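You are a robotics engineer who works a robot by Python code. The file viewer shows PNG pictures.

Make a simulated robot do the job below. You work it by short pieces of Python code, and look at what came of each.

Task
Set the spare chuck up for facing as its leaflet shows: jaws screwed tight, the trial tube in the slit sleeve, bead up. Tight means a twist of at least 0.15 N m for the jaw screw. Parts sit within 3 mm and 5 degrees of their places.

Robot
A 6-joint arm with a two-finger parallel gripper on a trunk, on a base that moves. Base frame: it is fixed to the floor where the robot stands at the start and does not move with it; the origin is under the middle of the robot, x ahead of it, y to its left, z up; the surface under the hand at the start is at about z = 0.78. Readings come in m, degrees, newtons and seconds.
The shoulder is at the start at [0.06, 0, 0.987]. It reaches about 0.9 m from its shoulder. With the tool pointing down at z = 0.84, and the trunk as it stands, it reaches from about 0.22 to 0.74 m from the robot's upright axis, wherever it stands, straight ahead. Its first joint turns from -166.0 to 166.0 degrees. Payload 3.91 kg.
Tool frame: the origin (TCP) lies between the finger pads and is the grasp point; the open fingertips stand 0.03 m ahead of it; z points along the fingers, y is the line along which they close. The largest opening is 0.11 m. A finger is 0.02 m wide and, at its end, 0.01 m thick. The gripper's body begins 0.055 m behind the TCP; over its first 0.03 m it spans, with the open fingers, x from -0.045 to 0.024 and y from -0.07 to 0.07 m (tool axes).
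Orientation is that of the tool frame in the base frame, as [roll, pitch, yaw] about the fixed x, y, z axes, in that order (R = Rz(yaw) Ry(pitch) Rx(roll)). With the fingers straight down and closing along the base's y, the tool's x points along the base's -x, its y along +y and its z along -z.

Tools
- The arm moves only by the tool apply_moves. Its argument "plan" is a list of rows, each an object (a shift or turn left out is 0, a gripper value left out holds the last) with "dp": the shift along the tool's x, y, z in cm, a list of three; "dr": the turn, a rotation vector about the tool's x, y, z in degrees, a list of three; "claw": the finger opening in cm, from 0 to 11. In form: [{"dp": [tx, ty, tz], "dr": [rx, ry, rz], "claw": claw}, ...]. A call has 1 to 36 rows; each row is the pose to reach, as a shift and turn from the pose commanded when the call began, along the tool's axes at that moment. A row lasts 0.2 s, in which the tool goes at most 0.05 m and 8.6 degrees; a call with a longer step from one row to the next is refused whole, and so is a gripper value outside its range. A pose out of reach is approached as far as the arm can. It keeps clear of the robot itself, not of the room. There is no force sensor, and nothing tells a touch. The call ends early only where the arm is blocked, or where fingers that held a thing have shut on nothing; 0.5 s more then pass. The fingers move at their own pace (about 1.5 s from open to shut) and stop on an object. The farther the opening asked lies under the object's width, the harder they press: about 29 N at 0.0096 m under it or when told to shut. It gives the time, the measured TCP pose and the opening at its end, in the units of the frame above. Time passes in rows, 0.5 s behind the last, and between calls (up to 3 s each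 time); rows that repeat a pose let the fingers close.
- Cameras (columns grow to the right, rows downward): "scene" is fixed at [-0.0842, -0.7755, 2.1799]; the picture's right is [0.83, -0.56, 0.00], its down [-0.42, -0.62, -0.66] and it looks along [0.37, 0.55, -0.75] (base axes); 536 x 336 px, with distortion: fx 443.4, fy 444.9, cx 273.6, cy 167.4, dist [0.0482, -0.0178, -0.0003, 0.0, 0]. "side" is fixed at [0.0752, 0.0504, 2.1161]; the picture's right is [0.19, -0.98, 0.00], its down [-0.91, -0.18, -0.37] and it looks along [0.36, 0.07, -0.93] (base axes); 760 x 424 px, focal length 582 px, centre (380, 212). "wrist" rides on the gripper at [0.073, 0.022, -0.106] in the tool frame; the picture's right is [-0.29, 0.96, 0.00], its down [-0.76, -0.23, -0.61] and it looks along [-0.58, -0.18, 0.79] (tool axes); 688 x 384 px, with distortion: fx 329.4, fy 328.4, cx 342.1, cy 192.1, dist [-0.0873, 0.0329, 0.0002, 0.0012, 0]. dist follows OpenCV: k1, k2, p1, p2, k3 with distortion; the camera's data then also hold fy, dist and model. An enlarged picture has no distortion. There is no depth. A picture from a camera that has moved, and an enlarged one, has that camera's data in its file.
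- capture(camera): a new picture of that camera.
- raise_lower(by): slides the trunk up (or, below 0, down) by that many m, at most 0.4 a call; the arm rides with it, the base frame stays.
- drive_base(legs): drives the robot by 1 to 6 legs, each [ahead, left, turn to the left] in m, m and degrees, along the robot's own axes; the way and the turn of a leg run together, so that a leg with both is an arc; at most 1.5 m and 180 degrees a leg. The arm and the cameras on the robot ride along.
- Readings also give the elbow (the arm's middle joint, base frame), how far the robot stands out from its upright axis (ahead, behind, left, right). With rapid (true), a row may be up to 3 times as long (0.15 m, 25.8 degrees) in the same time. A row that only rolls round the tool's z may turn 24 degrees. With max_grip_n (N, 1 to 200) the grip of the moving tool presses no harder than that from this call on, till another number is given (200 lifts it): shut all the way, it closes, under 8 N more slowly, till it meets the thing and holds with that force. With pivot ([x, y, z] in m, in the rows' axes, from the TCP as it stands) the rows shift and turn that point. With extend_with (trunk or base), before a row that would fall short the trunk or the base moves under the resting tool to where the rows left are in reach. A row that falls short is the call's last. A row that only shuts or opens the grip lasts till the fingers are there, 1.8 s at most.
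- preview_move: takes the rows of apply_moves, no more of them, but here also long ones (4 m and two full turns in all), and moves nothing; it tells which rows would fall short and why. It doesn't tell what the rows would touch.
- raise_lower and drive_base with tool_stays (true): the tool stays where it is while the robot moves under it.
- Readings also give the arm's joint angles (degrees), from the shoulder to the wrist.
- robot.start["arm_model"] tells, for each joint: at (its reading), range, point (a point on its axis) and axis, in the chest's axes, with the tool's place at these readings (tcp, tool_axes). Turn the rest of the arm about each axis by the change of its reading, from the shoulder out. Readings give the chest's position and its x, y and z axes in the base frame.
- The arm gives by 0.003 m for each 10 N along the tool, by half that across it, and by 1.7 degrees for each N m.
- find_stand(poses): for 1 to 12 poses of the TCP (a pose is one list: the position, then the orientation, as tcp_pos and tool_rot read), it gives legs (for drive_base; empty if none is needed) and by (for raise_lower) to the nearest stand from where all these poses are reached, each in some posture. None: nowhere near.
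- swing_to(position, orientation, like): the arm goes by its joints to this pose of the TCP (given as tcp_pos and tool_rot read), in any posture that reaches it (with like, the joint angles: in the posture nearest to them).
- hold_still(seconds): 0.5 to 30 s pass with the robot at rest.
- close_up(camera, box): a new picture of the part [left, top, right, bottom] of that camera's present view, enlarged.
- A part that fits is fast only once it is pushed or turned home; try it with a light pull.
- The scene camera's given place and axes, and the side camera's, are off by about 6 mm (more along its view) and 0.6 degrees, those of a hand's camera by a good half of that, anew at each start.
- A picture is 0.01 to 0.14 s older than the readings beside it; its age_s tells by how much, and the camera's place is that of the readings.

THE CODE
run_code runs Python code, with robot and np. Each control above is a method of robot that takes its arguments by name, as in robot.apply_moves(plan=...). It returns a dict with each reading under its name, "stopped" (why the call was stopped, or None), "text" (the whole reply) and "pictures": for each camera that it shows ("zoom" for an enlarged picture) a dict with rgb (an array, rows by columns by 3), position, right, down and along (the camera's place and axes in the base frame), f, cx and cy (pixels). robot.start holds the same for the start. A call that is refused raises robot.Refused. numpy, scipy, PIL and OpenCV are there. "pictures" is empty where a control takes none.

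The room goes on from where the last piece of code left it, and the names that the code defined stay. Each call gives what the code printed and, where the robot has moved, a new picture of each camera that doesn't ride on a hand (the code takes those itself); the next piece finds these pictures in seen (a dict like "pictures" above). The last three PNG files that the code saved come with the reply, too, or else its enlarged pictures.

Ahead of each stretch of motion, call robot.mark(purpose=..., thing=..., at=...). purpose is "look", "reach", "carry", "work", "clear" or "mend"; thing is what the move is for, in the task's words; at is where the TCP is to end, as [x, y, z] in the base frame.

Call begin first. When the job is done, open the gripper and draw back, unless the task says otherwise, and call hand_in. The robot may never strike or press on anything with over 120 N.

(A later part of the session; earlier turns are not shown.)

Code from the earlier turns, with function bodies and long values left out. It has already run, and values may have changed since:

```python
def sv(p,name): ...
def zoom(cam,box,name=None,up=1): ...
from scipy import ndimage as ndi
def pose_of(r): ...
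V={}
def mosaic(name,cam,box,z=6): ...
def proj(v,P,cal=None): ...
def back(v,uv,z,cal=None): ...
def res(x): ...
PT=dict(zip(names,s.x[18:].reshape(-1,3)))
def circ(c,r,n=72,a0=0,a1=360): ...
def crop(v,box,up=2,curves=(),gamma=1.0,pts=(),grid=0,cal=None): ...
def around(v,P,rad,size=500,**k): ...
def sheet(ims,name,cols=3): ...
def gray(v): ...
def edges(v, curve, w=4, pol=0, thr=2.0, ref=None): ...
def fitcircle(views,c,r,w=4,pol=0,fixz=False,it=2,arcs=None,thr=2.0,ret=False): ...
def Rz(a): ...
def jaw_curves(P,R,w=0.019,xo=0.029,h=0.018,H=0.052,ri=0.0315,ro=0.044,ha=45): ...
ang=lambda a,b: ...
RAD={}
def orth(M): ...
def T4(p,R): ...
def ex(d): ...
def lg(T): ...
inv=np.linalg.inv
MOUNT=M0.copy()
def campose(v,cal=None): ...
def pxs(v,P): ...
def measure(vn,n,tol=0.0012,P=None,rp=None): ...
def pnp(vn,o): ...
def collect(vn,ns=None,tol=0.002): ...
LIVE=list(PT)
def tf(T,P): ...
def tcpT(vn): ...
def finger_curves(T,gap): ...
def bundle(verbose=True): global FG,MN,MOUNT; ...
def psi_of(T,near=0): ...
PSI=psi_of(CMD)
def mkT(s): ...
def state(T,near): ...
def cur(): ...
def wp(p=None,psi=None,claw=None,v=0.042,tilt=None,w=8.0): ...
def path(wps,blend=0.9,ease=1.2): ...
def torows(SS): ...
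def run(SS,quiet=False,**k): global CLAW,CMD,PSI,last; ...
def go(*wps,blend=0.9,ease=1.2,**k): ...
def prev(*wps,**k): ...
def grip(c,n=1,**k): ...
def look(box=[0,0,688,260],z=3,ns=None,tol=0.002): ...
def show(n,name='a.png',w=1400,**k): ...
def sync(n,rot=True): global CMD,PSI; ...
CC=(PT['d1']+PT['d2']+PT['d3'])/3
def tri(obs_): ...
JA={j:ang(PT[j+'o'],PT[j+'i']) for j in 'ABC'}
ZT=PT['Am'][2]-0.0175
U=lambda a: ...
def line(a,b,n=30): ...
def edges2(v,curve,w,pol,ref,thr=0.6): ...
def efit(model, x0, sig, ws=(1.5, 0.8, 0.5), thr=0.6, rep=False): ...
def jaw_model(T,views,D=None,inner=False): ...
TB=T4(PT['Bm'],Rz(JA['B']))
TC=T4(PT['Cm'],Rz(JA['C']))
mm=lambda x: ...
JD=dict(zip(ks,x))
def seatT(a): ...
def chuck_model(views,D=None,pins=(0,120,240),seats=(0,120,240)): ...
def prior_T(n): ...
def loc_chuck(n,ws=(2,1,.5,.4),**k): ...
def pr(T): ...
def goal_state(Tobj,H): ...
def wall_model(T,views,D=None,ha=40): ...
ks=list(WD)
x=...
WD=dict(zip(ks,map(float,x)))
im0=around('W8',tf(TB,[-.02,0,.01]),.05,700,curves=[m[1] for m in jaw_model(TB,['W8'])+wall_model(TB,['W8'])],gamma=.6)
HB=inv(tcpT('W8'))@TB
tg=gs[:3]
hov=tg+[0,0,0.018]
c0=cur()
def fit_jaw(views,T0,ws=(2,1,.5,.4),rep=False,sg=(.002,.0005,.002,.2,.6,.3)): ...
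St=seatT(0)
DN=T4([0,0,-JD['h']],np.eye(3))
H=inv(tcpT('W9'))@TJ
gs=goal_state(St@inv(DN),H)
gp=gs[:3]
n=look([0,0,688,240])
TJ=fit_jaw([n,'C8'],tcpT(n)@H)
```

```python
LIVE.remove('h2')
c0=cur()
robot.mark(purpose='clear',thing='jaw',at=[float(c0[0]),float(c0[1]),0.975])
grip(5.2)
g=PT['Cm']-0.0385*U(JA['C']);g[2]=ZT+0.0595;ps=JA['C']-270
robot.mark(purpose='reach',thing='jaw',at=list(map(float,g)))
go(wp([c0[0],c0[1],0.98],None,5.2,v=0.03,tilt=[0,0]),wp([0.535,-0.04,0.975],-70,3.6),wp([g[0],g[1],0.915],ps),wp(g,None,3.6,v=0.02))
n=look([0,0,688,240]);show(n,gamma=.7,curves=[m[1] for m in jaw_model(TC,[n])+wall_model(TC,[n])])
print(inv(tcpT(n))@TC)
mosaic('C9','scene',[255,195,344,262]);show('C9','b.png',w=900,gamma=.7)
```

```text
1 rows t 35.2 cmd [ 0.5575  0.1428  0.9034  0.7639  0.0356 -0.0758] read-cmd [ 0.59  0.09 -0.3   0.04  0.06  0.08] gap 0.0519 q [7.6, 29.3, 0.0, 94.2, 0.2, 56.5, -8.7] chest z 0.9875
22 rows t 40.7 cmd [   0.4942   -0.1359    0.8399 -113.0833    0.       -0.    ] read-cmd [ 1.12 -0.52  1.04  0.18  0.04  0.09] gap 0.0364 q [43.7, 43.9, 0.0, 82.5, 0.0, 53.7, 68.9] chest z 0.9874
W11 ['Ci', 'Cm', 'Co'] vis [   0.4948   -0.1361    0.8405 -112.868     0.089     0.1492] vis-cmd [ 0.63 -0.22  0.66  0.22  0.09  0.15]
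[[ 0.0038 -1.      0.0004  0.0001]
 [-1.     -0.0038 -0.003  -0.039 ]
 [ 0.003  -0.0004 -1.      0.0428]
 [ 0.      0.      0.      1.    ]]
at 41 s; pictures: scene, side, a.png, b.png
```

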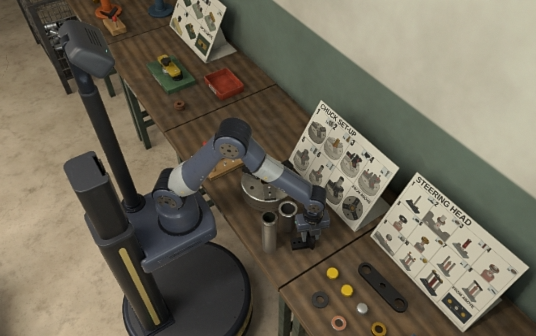

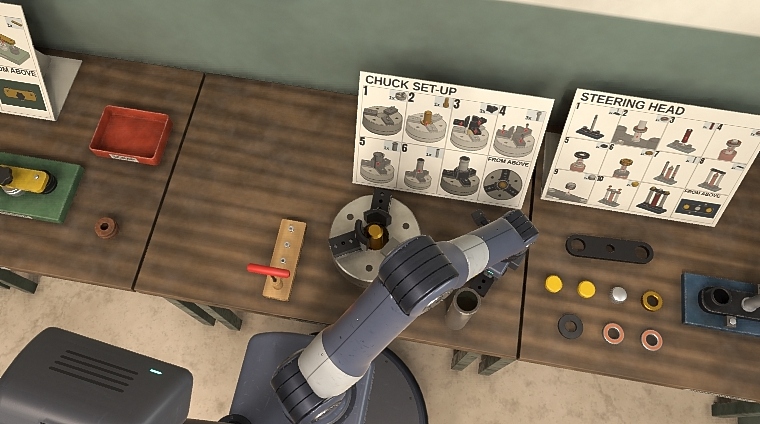

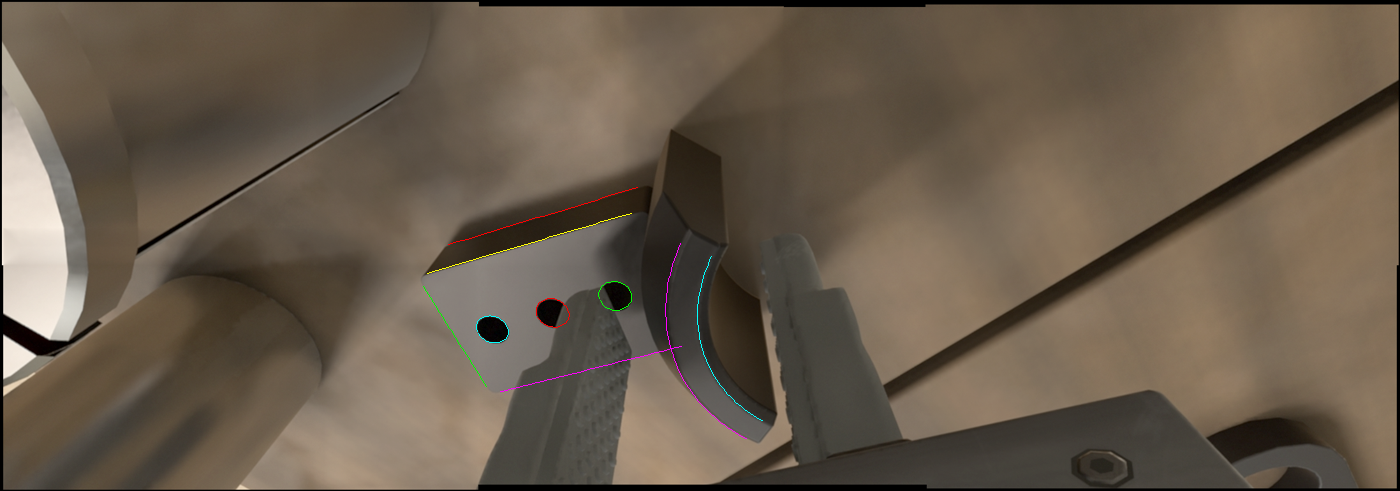

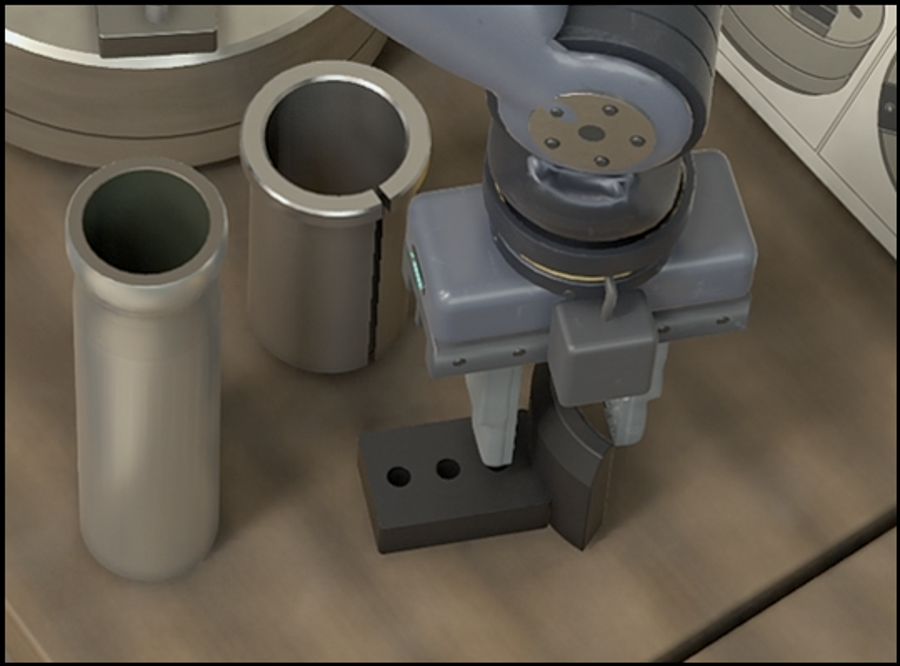

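```python
HC=inv(tcpT('W11'))@TC
grip(0)
for k in 'imo': LIVE.remove('C'+k)
n=look([172,0,516,240]);V[n]['T']=V['W11']['T'].copy()
TJ=fit_jaw([n],tcpT(n)@HC,sg=(.002,.002,.001,1,1,2),ws=(3,1.5,.7,.4),rep=True);H=inv(tcpT(n))@TJ;print(pr(inv(HC)@H))
show(n,gamma=.7,w=900,curves=[m[1] for m in jaw_model(TJ,[n])+wall_model(TJ,[n])])
```

```text
1 rows t 41.5 cmd [   0.4942   -0.1359    0.8399 -113.0833    0.       -0.    ] read-cmd [-0.18  0.48 -0.16  0.18  0.08  0.18] gap 0.0158 q [43.7, 43.9, 0.0, 82.7, 0.0, 53.6, 68.9] chest z 0.9874
W12 [] vis [   0.494    -0.1353    0.8395 -112.8754    0.1105    0.128 ] vis-cmd [-0.16  0.58 -0.36  0.21  0.11  0.13]
inl [(9, -0.6), (40, -0.2), (40, -0.2), (11, -0.1), (30, 0.1), (16, 0.8), (25, -0.1), (19, 0.4), (28, -0.1)]
(array([-1.23,  0.72,  0.05]), array([-0.3 , -0.08,  0.7 ]))
at 42 s; pictures: scene, side, a.png
```

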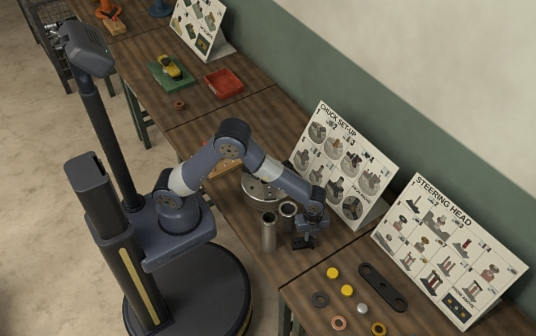

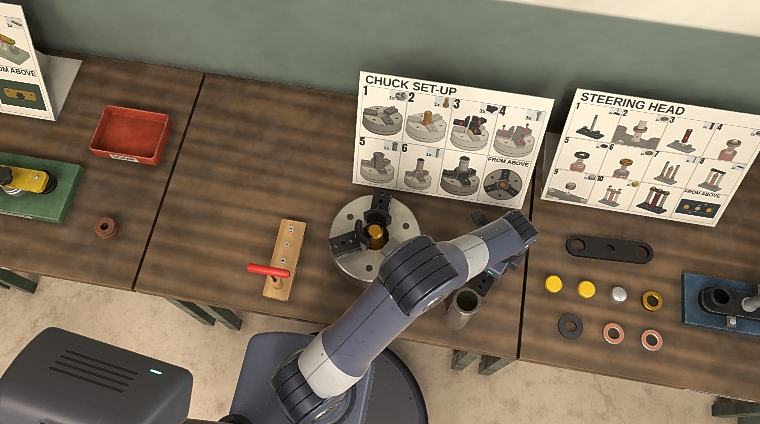

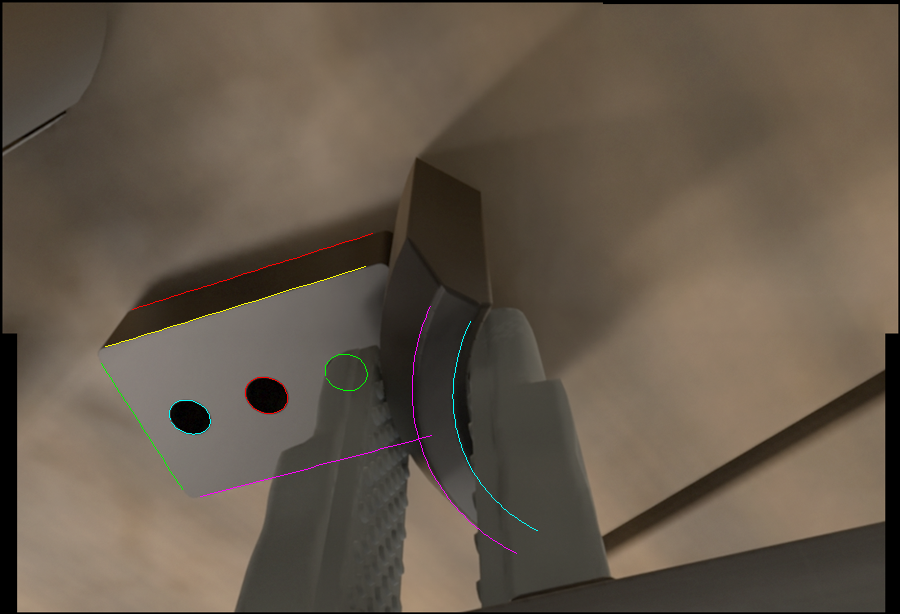

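```python
St=seatT(240);gs=state(St@inv(DN)@inv(H),-30);print(gs);tg=gs[:3];hov=tg+[0,0,0.019]
robot.mark(purpose='carry',thing='jaw',at=list(map(float,tg)))
c0=cur()
go(wp([c0[0],c0[1],0.995],c0[3]+12,v=0.035),wp([tg[0],tg[1]-0.003,1.0],gs[3]),wp(hov,v=0.016))
n=look();loc_chuck(n,pins=(),seats=(240,));show(n,gamma=.7)
mosaic('C10','scene',[225,145,314,215])
TJ=fit_jaw([n,'C10'],tcpT(n)@H,sg=(.002,.002,.001,1,1,2),ws=(2,1,.6,.4),rep=True);H2=inv(tcpT(n))@TJ
print('in hand',pr(inv(H)@H2),'bottom rel seat',pr(inv(St)@TJ@DN))
sheet([around(v,tf(TJ,[-.02,0,0]),.065,750,curves=[m[1] for m in jaw_model(TJ,[v])+wall_model(TJ,[v])+chuck_model([v])],gamma=.6) for v in(n,'C10')],'b.png')
```

```text
[  0.4798   0.1101   0.9323 -29.7282  -0.2188  -0.1948]
18 rows t 45.6 cmd [  0.4798   0.1101   0.9513 -29.7282   0.      -0.    ] read-cmd [ 0.43  1.21  0.73 -0.07  0.09 -0.05] gap 0.0157 q [14.8, 15.1, 0.0, 103.8, 0.2, 61.1, 14.7] chest z 0.9867
W13 ['d1'] vis [  0.4811   0.1105   0.9506 -29.6943   0.1286  -0.034 ] vis-cmd [ 1.35  0.42 -0.65  0.03  0.13 -0.03]
W13 loc dx [-0.41  0.1  -0.64] [-0.03  0.01 -0.05] vis-cmd [ 0.74  0.21  0.6   0.02  0.1  -0.01]
inl [(5, 0.5), (40, -0.0), (40, 0.0), (13, 0.4), (28, 0.3), (28, 0.2), (9, -0.6), (40, 0.3), (40, 0.2), (40, 0.1), (28, 0.4), (29, 0.2), (30, -0.4), (20, -0.0), (25, 0.9), (2, 0.3), (35, -0.0), (10, 0.9), (16, -0.2)]
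in hand (array([ 0.04,  0.07, -0.26]), array([ 0.71,  0.05, -0.27])) bottom rel seat (array([-0.73,  0.51, 19.21]), array([ 0.39,  0.24, -0.25]))
at 46 s; pictures: scene, side, a.png, b.png
```

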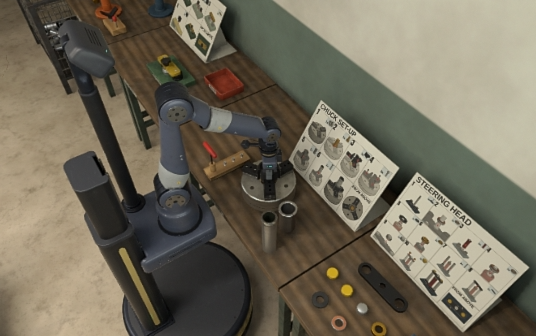

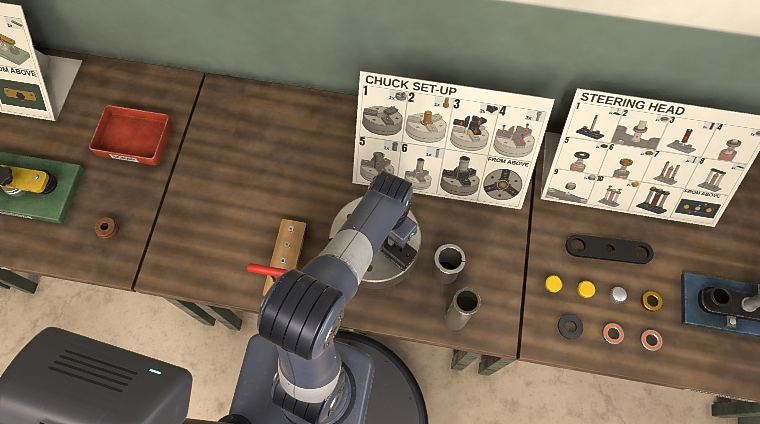

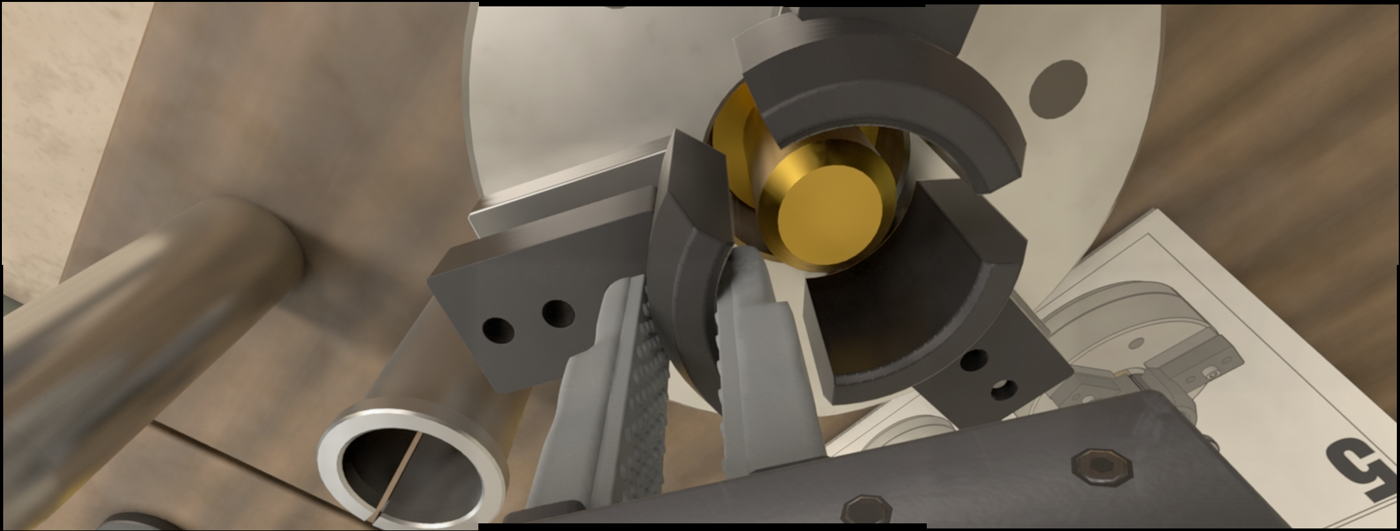

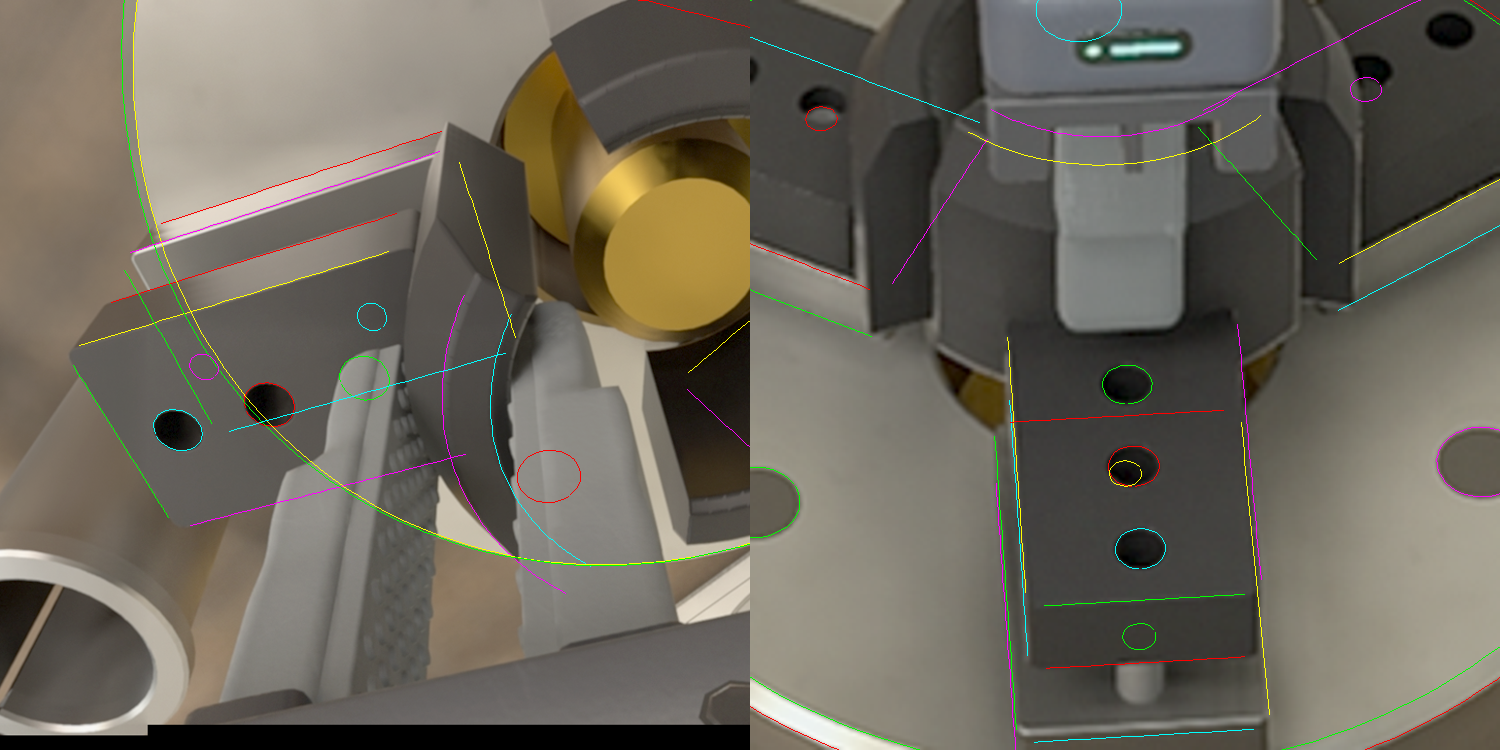

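```python
sync(n);H=H2
Eb=inv(St)@TJ@DN;rv=lg(Eb)[3:]*[.5,.5,0]
gs=goal_state(St@ex(np.r_[0,0,0,rv])@inv(DN),H);print(gs,cur());gp=gs[:3]
go(wp(gp+[0,0,.015],gs[3],v=0.0035,tilt=gs[4:6]),wp(gp+[0,0,.009],v=0.003),wp(gp-[0,0,.0015],v=0.005),blend=.4,ease=.8)
n=look([0,0,688,240]);loc_chuck(n,pins=(),seats=(240,))
mosaic('C11','scene',[225,155,314,211])
TJ=fit_jaw([n,'C11'],tcpT(n)@H,sg=(.002,.002,.001,1,1,2));print('in hand',pr(inv(H)@inv(tcpT(n))@TJ),'bottom rel seat',pr(inv(St)@TJ@DN))
sheet([around(n,TJ[:3,3],.05,700,gamma=.6),around('C11',TJ[:3,3],.06,700,gamma=.6)],'a.png')
mosaic('S2','side',[225,215,352,286]);mosaic('C12','scene',[185,130,274,186])
sheet([around(v,PT[s]-[0,0,.006],.02,380,gamma=.8) for s in('s1','s2','s3') for v in('S0','C12','W0','W1')],'b.png',4)
```

```text
[  0.4798   0.11     0.9326 -29.4562   0.0938   0.2227] [  0.4805   0.1103   0.9519 -29.7067   0.1049  -0.0092]
7 rows t 47.1 cmd [  0.4798   0.11     0.9311 -29.4562   0.0938   0.2227] read-cmd [-0.11  1.09  2.22  0.16 -0.39  0.06] gap 0.0157 q [14.5, 17.1, 0.0, 105.5, -0.4, 57.6, 14.7] chest z 0.9868
W14 ['d1'] vis [  0.4802   0.1107   0.9316 -29.2269  -0.3126   0.2368] vis-cmd [ 0.37  0.66  0.53  0.23 -0.41  0.01]
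W14 loc dx [-0.52 -0.18  0.13] [ 0.01 -0.06 -0.07] vis-cmd [ 0.08  0.49  1.24  0.27 -0.43  0.01]
in hand (array([-0.07,  0.  ,  0.19]), array([ 0.29,  0.  , -0.04])) bottom rel seat (array([-0.14,  0.31,  0.19]), array([ 0.69, -0.26,  0.24]))
at 47 s; pictures: scene, side, a.png, b.png
```

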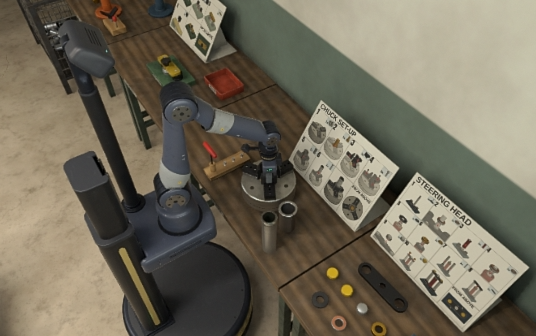

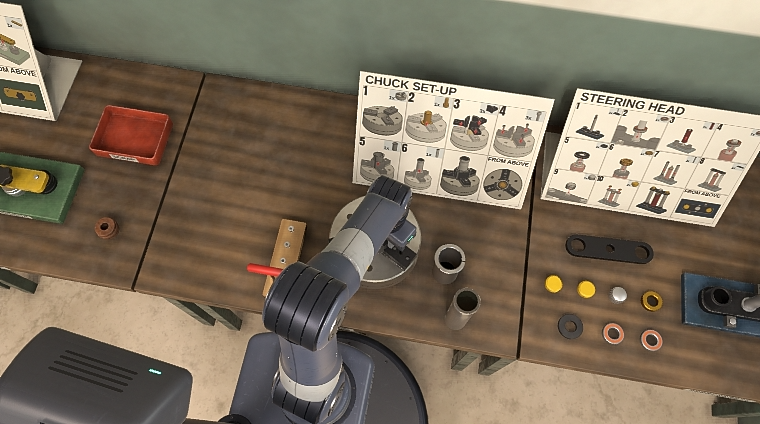

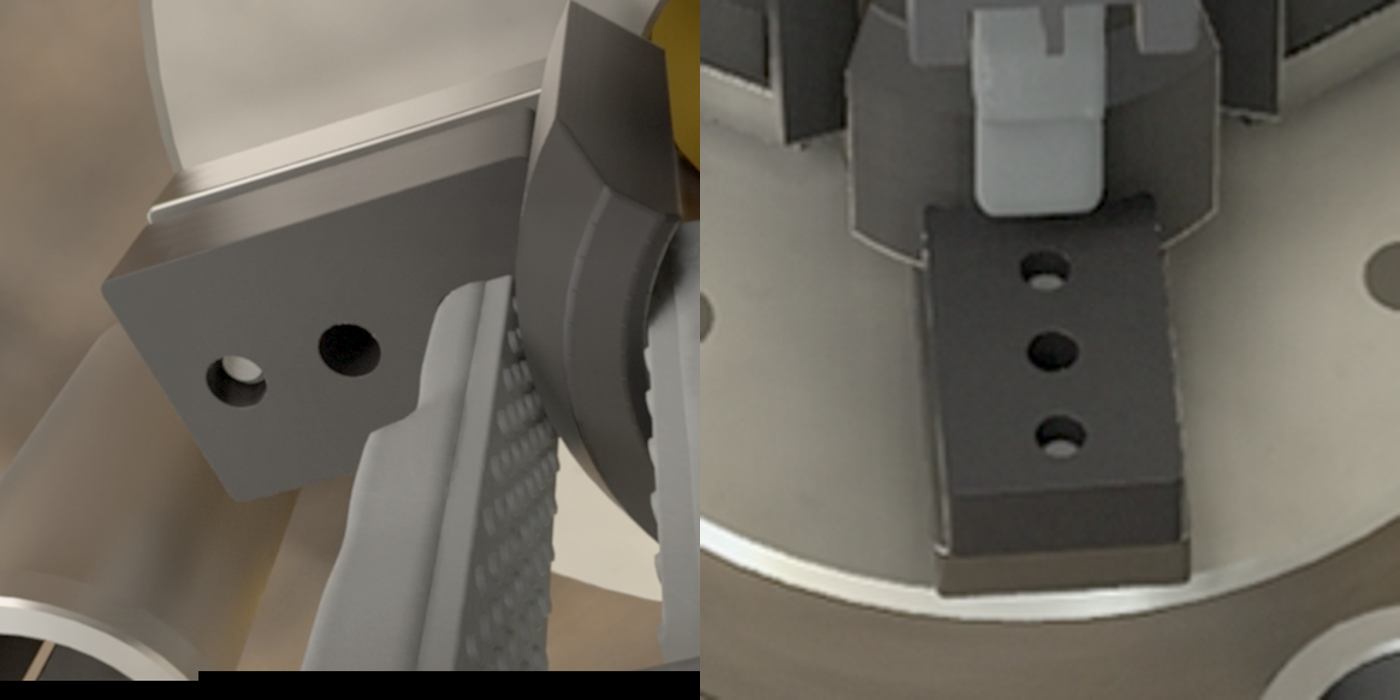

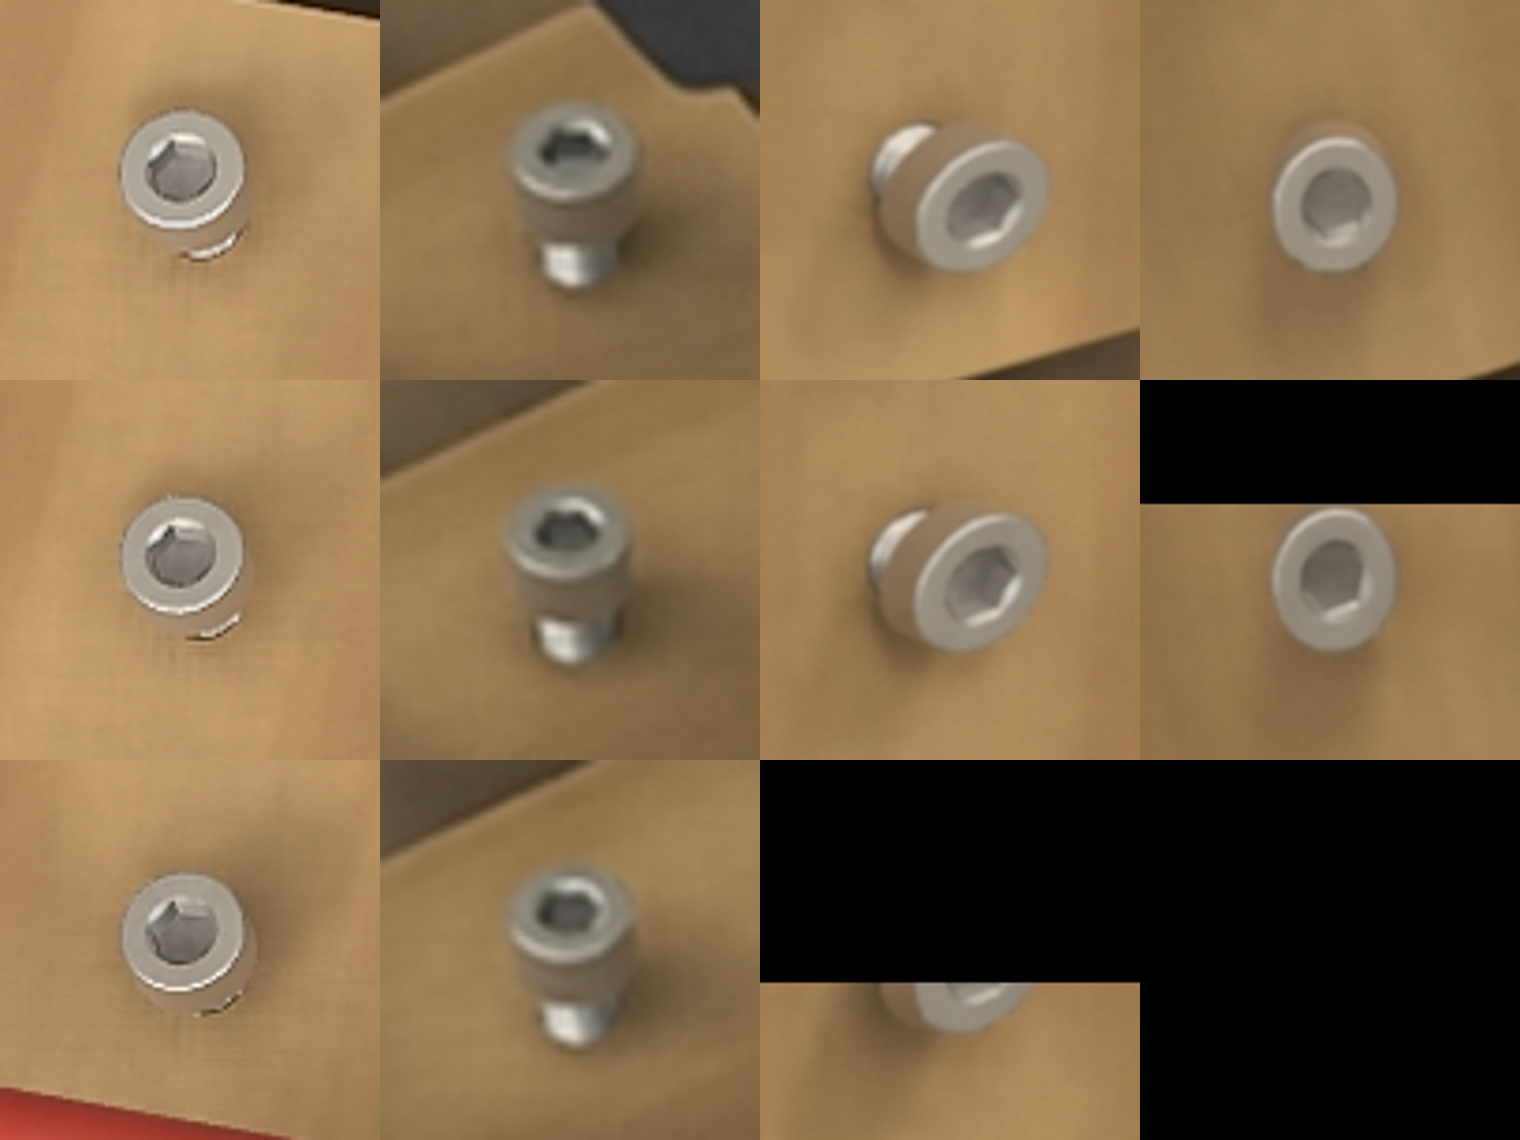

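```python
sheet([crop('S0',[50,980,370,1260],2.4,grid=20,gamma=.8),crop('C12',[60,50,260,270],3.2,grid=20,gamma=.8)],'a.png')
def box_curves(T,x,y,z):
    L=[tf(T,[[x[0],y[0],zz],[x[1],y[0],zz],[x[1],y[1],zz],[x[0],y[1],zz],[x[0],y[0],zz]]) for zz in z];return L
def hand_curves(T):
    L=box_curves(T,(-.024,.024),(-.062,.062),(-.055,-.093))+box_curves(T,(-.045,-.024),(-.018,.018),(-.062,-.105))+[tf(T,circ([0,0,z],.039)) for z in(-.1,-.135)]
    return L+box_curves(T@MOUNT,(-.014,.014),(-.014,.014),(0,-.026))
sheet([around('C2',tf(tcpT('W2'),[0,0,-.08]),.12,750,curves=hand_curves(tcpT('W2')),gamma=.7),around('C9',tf(tcpT('W11'),[0,0,-.08]),.12,750,curves=hand_curves(tcpT('W11')),gamma=.7)],'b.png')
```

```text
at 47 s; pictures: a.png, b.png
```

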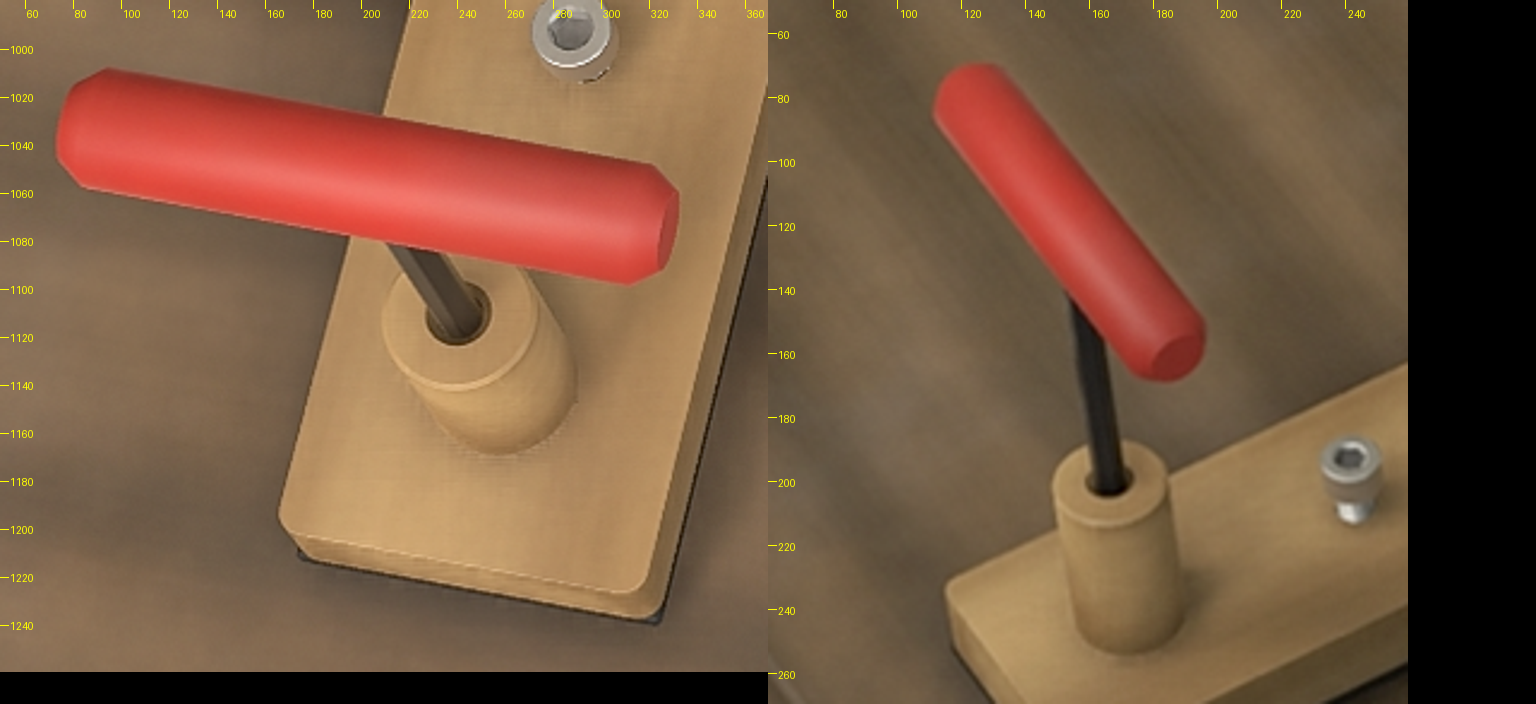

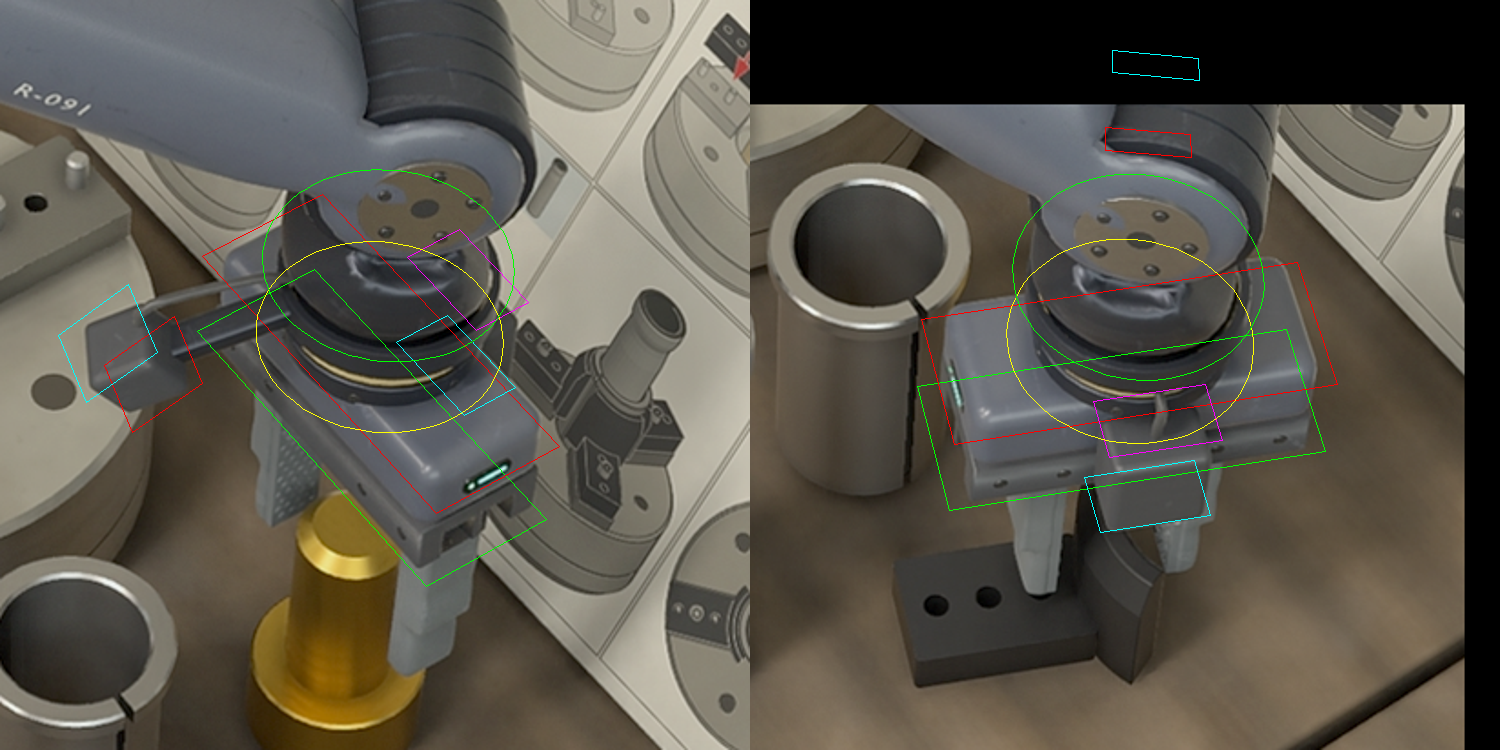

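```python
e1=tri([('S0',(327.5,1075)),('C12',(187.5,160.5))]);hold=tri([('S0',(240.3,1110)),('C12',(166.3,199.3))]);print(e1,hold)
HOLD,r,e=fitcircle(['S0','C12'],hold,.0052,3,1);print(HOLD,r,e)
print('block corners',tri([('S0',(317.5,1228)),('C0',(127,412))]),tri([('S0',(430,766)),('W0',(1716,367))]),tri([('S0',(284,742)),('W0',(1905,314))]))
def cyl_sil(v,a,b,r,n=30):
    o=campose(V[v])[0];a=np.array(a);b=np.array(b);d=(b-a)/np.linalg.norm(b-a);q=o-a;q=q-d*(q@d);D=np.linalg.norm(q);q/=D;s=np.cross(d,q);L=[]
    for sg in(1,-1):
        off=r*(q*r/D+sg*s*np.sqrt(1-(r/D)**2));L.append((v,line(a+off,b+off,n),0,(a+b)/2))
    return L
def redview(n):
    v=dict(V[n]);I=v['rgb'].astype(np.float32);v['g']=ndi.gaussian_filter(100*(I[...,0]+5)/(I.sum(2)+15),0.6);V[n+'r']=v;return n+'r'
# key frame: origin handle centre, y along handle, z up
def key_model(T,views,r,hl):
    L=[]
    for v in views:
        L+=cyl_sil(v,tf(T,[0,-hl+.006,0]),tf(T,[0,hl-.006,0]),r)
    return L
vs=[redview('S0'),redview('C12')]
K0=T4([HOLD[0],HOLD[1],e1[2]],np.eye(3))
x,sd=efit(lambda x:key_model(K0@ex(x[:6]),vs,x[6],.045),[0]*6+[.009],[.003,1e-5,.003,.03,1e-5,.05,.002],ws=(3,1.5,.7),thr=.3,rep=True);print(x,np.degrees(x[3:6]));K0=K0@ex(x[:6]);KR=x[6];print(K0[:3,3])
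def ycirc(y,r): return circ([0,0,0],r)[:,[0,2,1]]+[0,y,0]
def key_curves(T,hl=.045): return [tf(T,ycirc(s*hl,.006)) for s in(1,-1)]+[tf(T,ycirc(s*(hl-.003),KR)) for s in(1,-1)]+[tf(T,[[0,0,0],[0,0,-.13]])]
sheet([around(v,K0[:3,3]-[0,0,.03],.065,700,curves=key_curves(K0),gamma=.8) for v in('S0','C12')],'a.png')
print(PT['s1'],PT['s2'],PT['s3'],ZT)
```

```text
[0.3608 0.2983 0.9245] [0.3607 0.3434 0.8447]
[0.3606 0.3432 0.8448] 0.005128867800046167 0.05729962701396052
block corners [0.3324 0.3142 0.7949] [0.5206 0.3142 0.8028] [0.5196 0.3736 0.8037]
inl [(30, -0.0), (30, -0.0), (30, 0.0), (24, 0.1)]
[-0.     -0.     -0.0007 -0.0007 -0.      0.0058  0.0087] [-0.0425 -0.      0.3305]
[0.3605 0.3432 0.9238]
[0.4956 0.344  0.817 ] [0.4555 0.3437 0.817 ] [0.4154 0.3435 0.817 ] 0.7803562733656134
at 47 s; pictures: a.png
```

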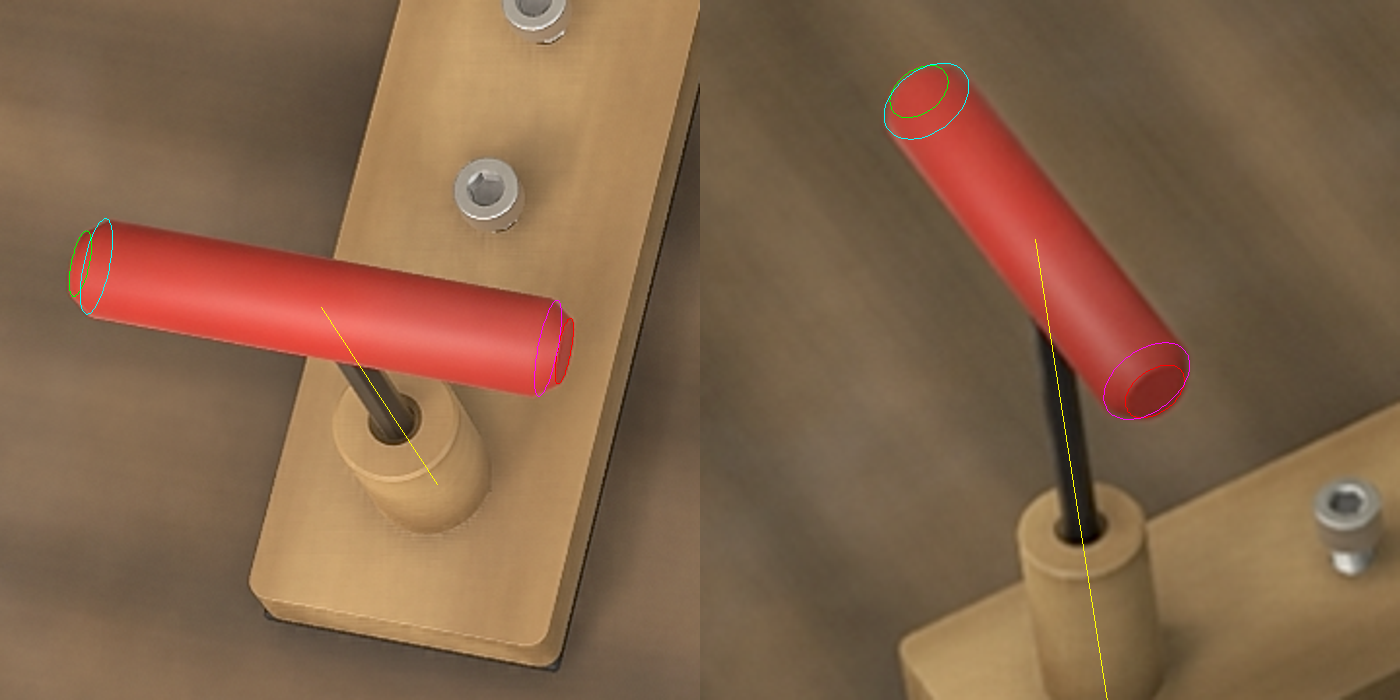

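```python
LIVE.remove('h3')
PT['hold']=HOLD.copy();RAD['hold']=(.00513,1)
c0=cur()
robot.mark(purpose='clear',thing='jaw',at=[float(c0[0]),float(c0[1]),0.985])
grip(2.5)
g=PT['s1']+[0,0,0.0225]
robot.mark(purpose='reach',thing='jaw screw',at=list(map(float,g)))
go(wp([c0[0],c0[1],0.99],None,2.5,v=0.025,tilt=[0,0]),wp([g[0],g[1]-0.04,0.985],15,2.8),wp([g[0],g[1],0.90],30),wp(g,None,2.8,v=0.018))
n=look([172,20,516,230],z=4);show(n,gamma=.8,w=1100)
print(tf(inv(tcpT(n)),PT['s1']))
```

```text
1 rows t 48.3 cmd [  0.4798   0.11     0.9311 -29.4562   0.0938   0.2227] read-cmd [ 0.29  1.49  0.12  0.16 -0.39  0.06] gap 0.0244 q [14.5, 17.3, 0.0, 105.5, -0.4, 57.3, 14.7] chest z 0.9867
15 rows t 51.7 cmd [ 0.4956  0.344   0.8395 30.      0.     -0.    ] read-cmd [-1.45 -0.43 -0.53  0.   -0.37  0.25] gap 0.0277 q [-22.8, 32.5, 0.0, 104.5, -0.3, 43.2, -7.0] chest z 0.9863
W15 ['s1', 's2'] vis [ 0.4943  0.3439  0.8376 29.8916 -0.4822  0.1682] vis-cmd [-1.27 -0.16 -1.9  -0.11 -0.48  0.17]
[-0.0013 -0.0004  0.0206]
at 52 s; pictures: scene, side, a.png
```

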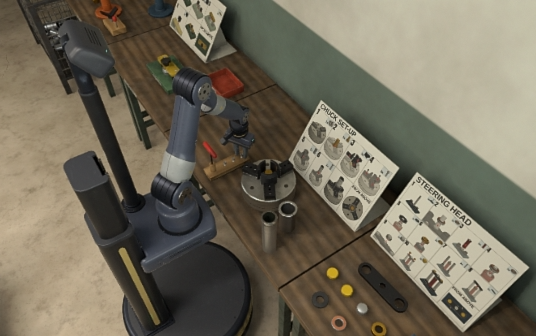

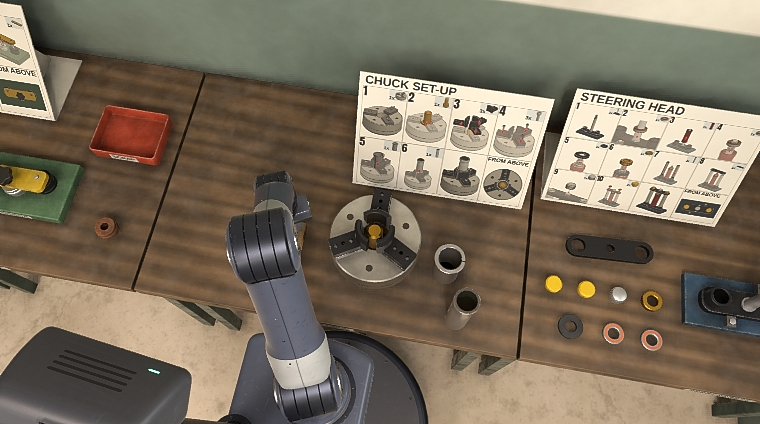

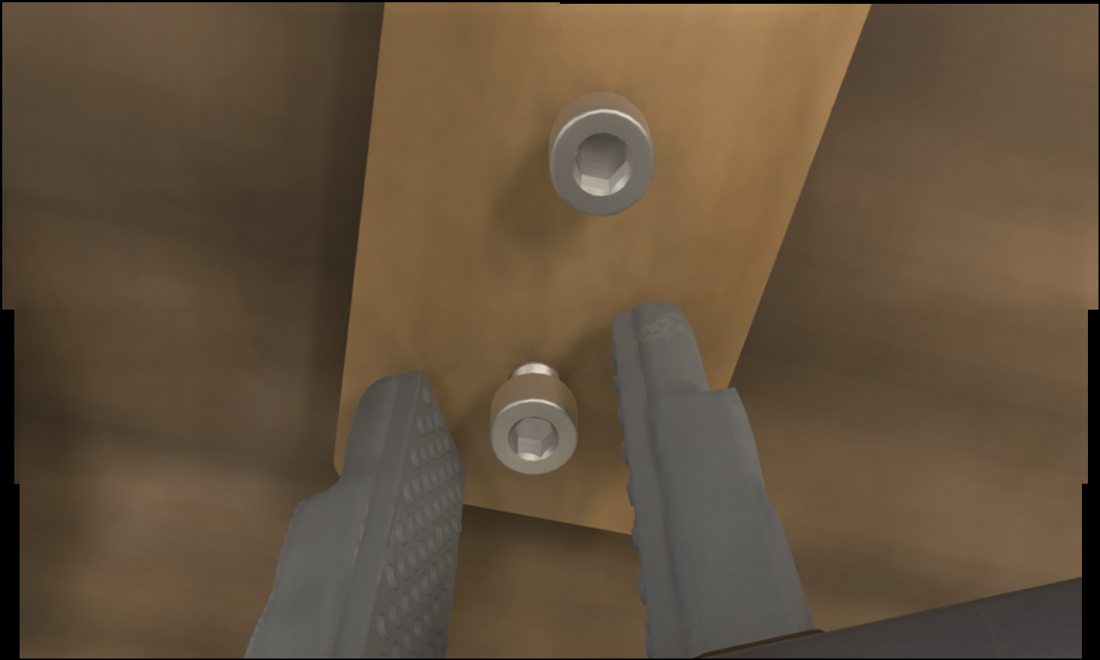

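```python
mosaic('S3','side',[315,180,441,290]);mosaic('C13','scene',[185,110,314,211])
JT={}
for a in(0,120,240):
    St=seatT(a);JT[a]=fit_jaw(['S3','C13'],St@inv(DN),sg=(.001,.001,.0005,.1,.1,.5),ws=(1.5,.8,.5));print(a,pr(inv(St)@JT[a]@DN))
    for k,x in(('i',-.018),('m',0),('o',.018)):
        nm='J%d%s'%(a,k);PT[nm]=tf(JT[a],[x,0,0]);RAD[nm]=(.0043,1)
sheet([around(v,CC+[0,0,.03],.115,750,gamma=.6) for v in('S3','C13')],'a.png')
T=tcpT('W15')
def fing_curves(T,gap,t1=.011,t2=.016):
    L=[]
    for s in(1,-1):
        y=s*gap/2
        L.append(tf(T,[[.0097,y,.03],[.0097,y+s*t1,.03],[.0097,y+s*t1,.012],[.0115,y+s*t2,.012],[.0115,y+s*t2,-.03],[.0115,y,-.03],[.0097,y,.03]]))
    return L
sheet([around('W15',tf(T,[0,0,0]),.04,750,curves=fing_curves(T,.0277)+[circ(PT['s1']-[0,0,z],.0065) for z in(0,.008)]),around('C13',tf(T,[0,0,-.05]),.11,750,curves=fing_curves(T,.0277),gamma=.7)],'b.png')
```

```text
0 (array([ 0.57,  0.06, -0.09]), array([ 0.02, -0.04, -0.01]))
120 (array([-0.36,  0.11,  0.12]), array([ 0.04,  0.01, -0.01]))
240 (array([-0.02, -0.07,  0.42]), array([ 0.01, -0.06,  0.54]))
at 52 s; pictures: a.png, b.png
```

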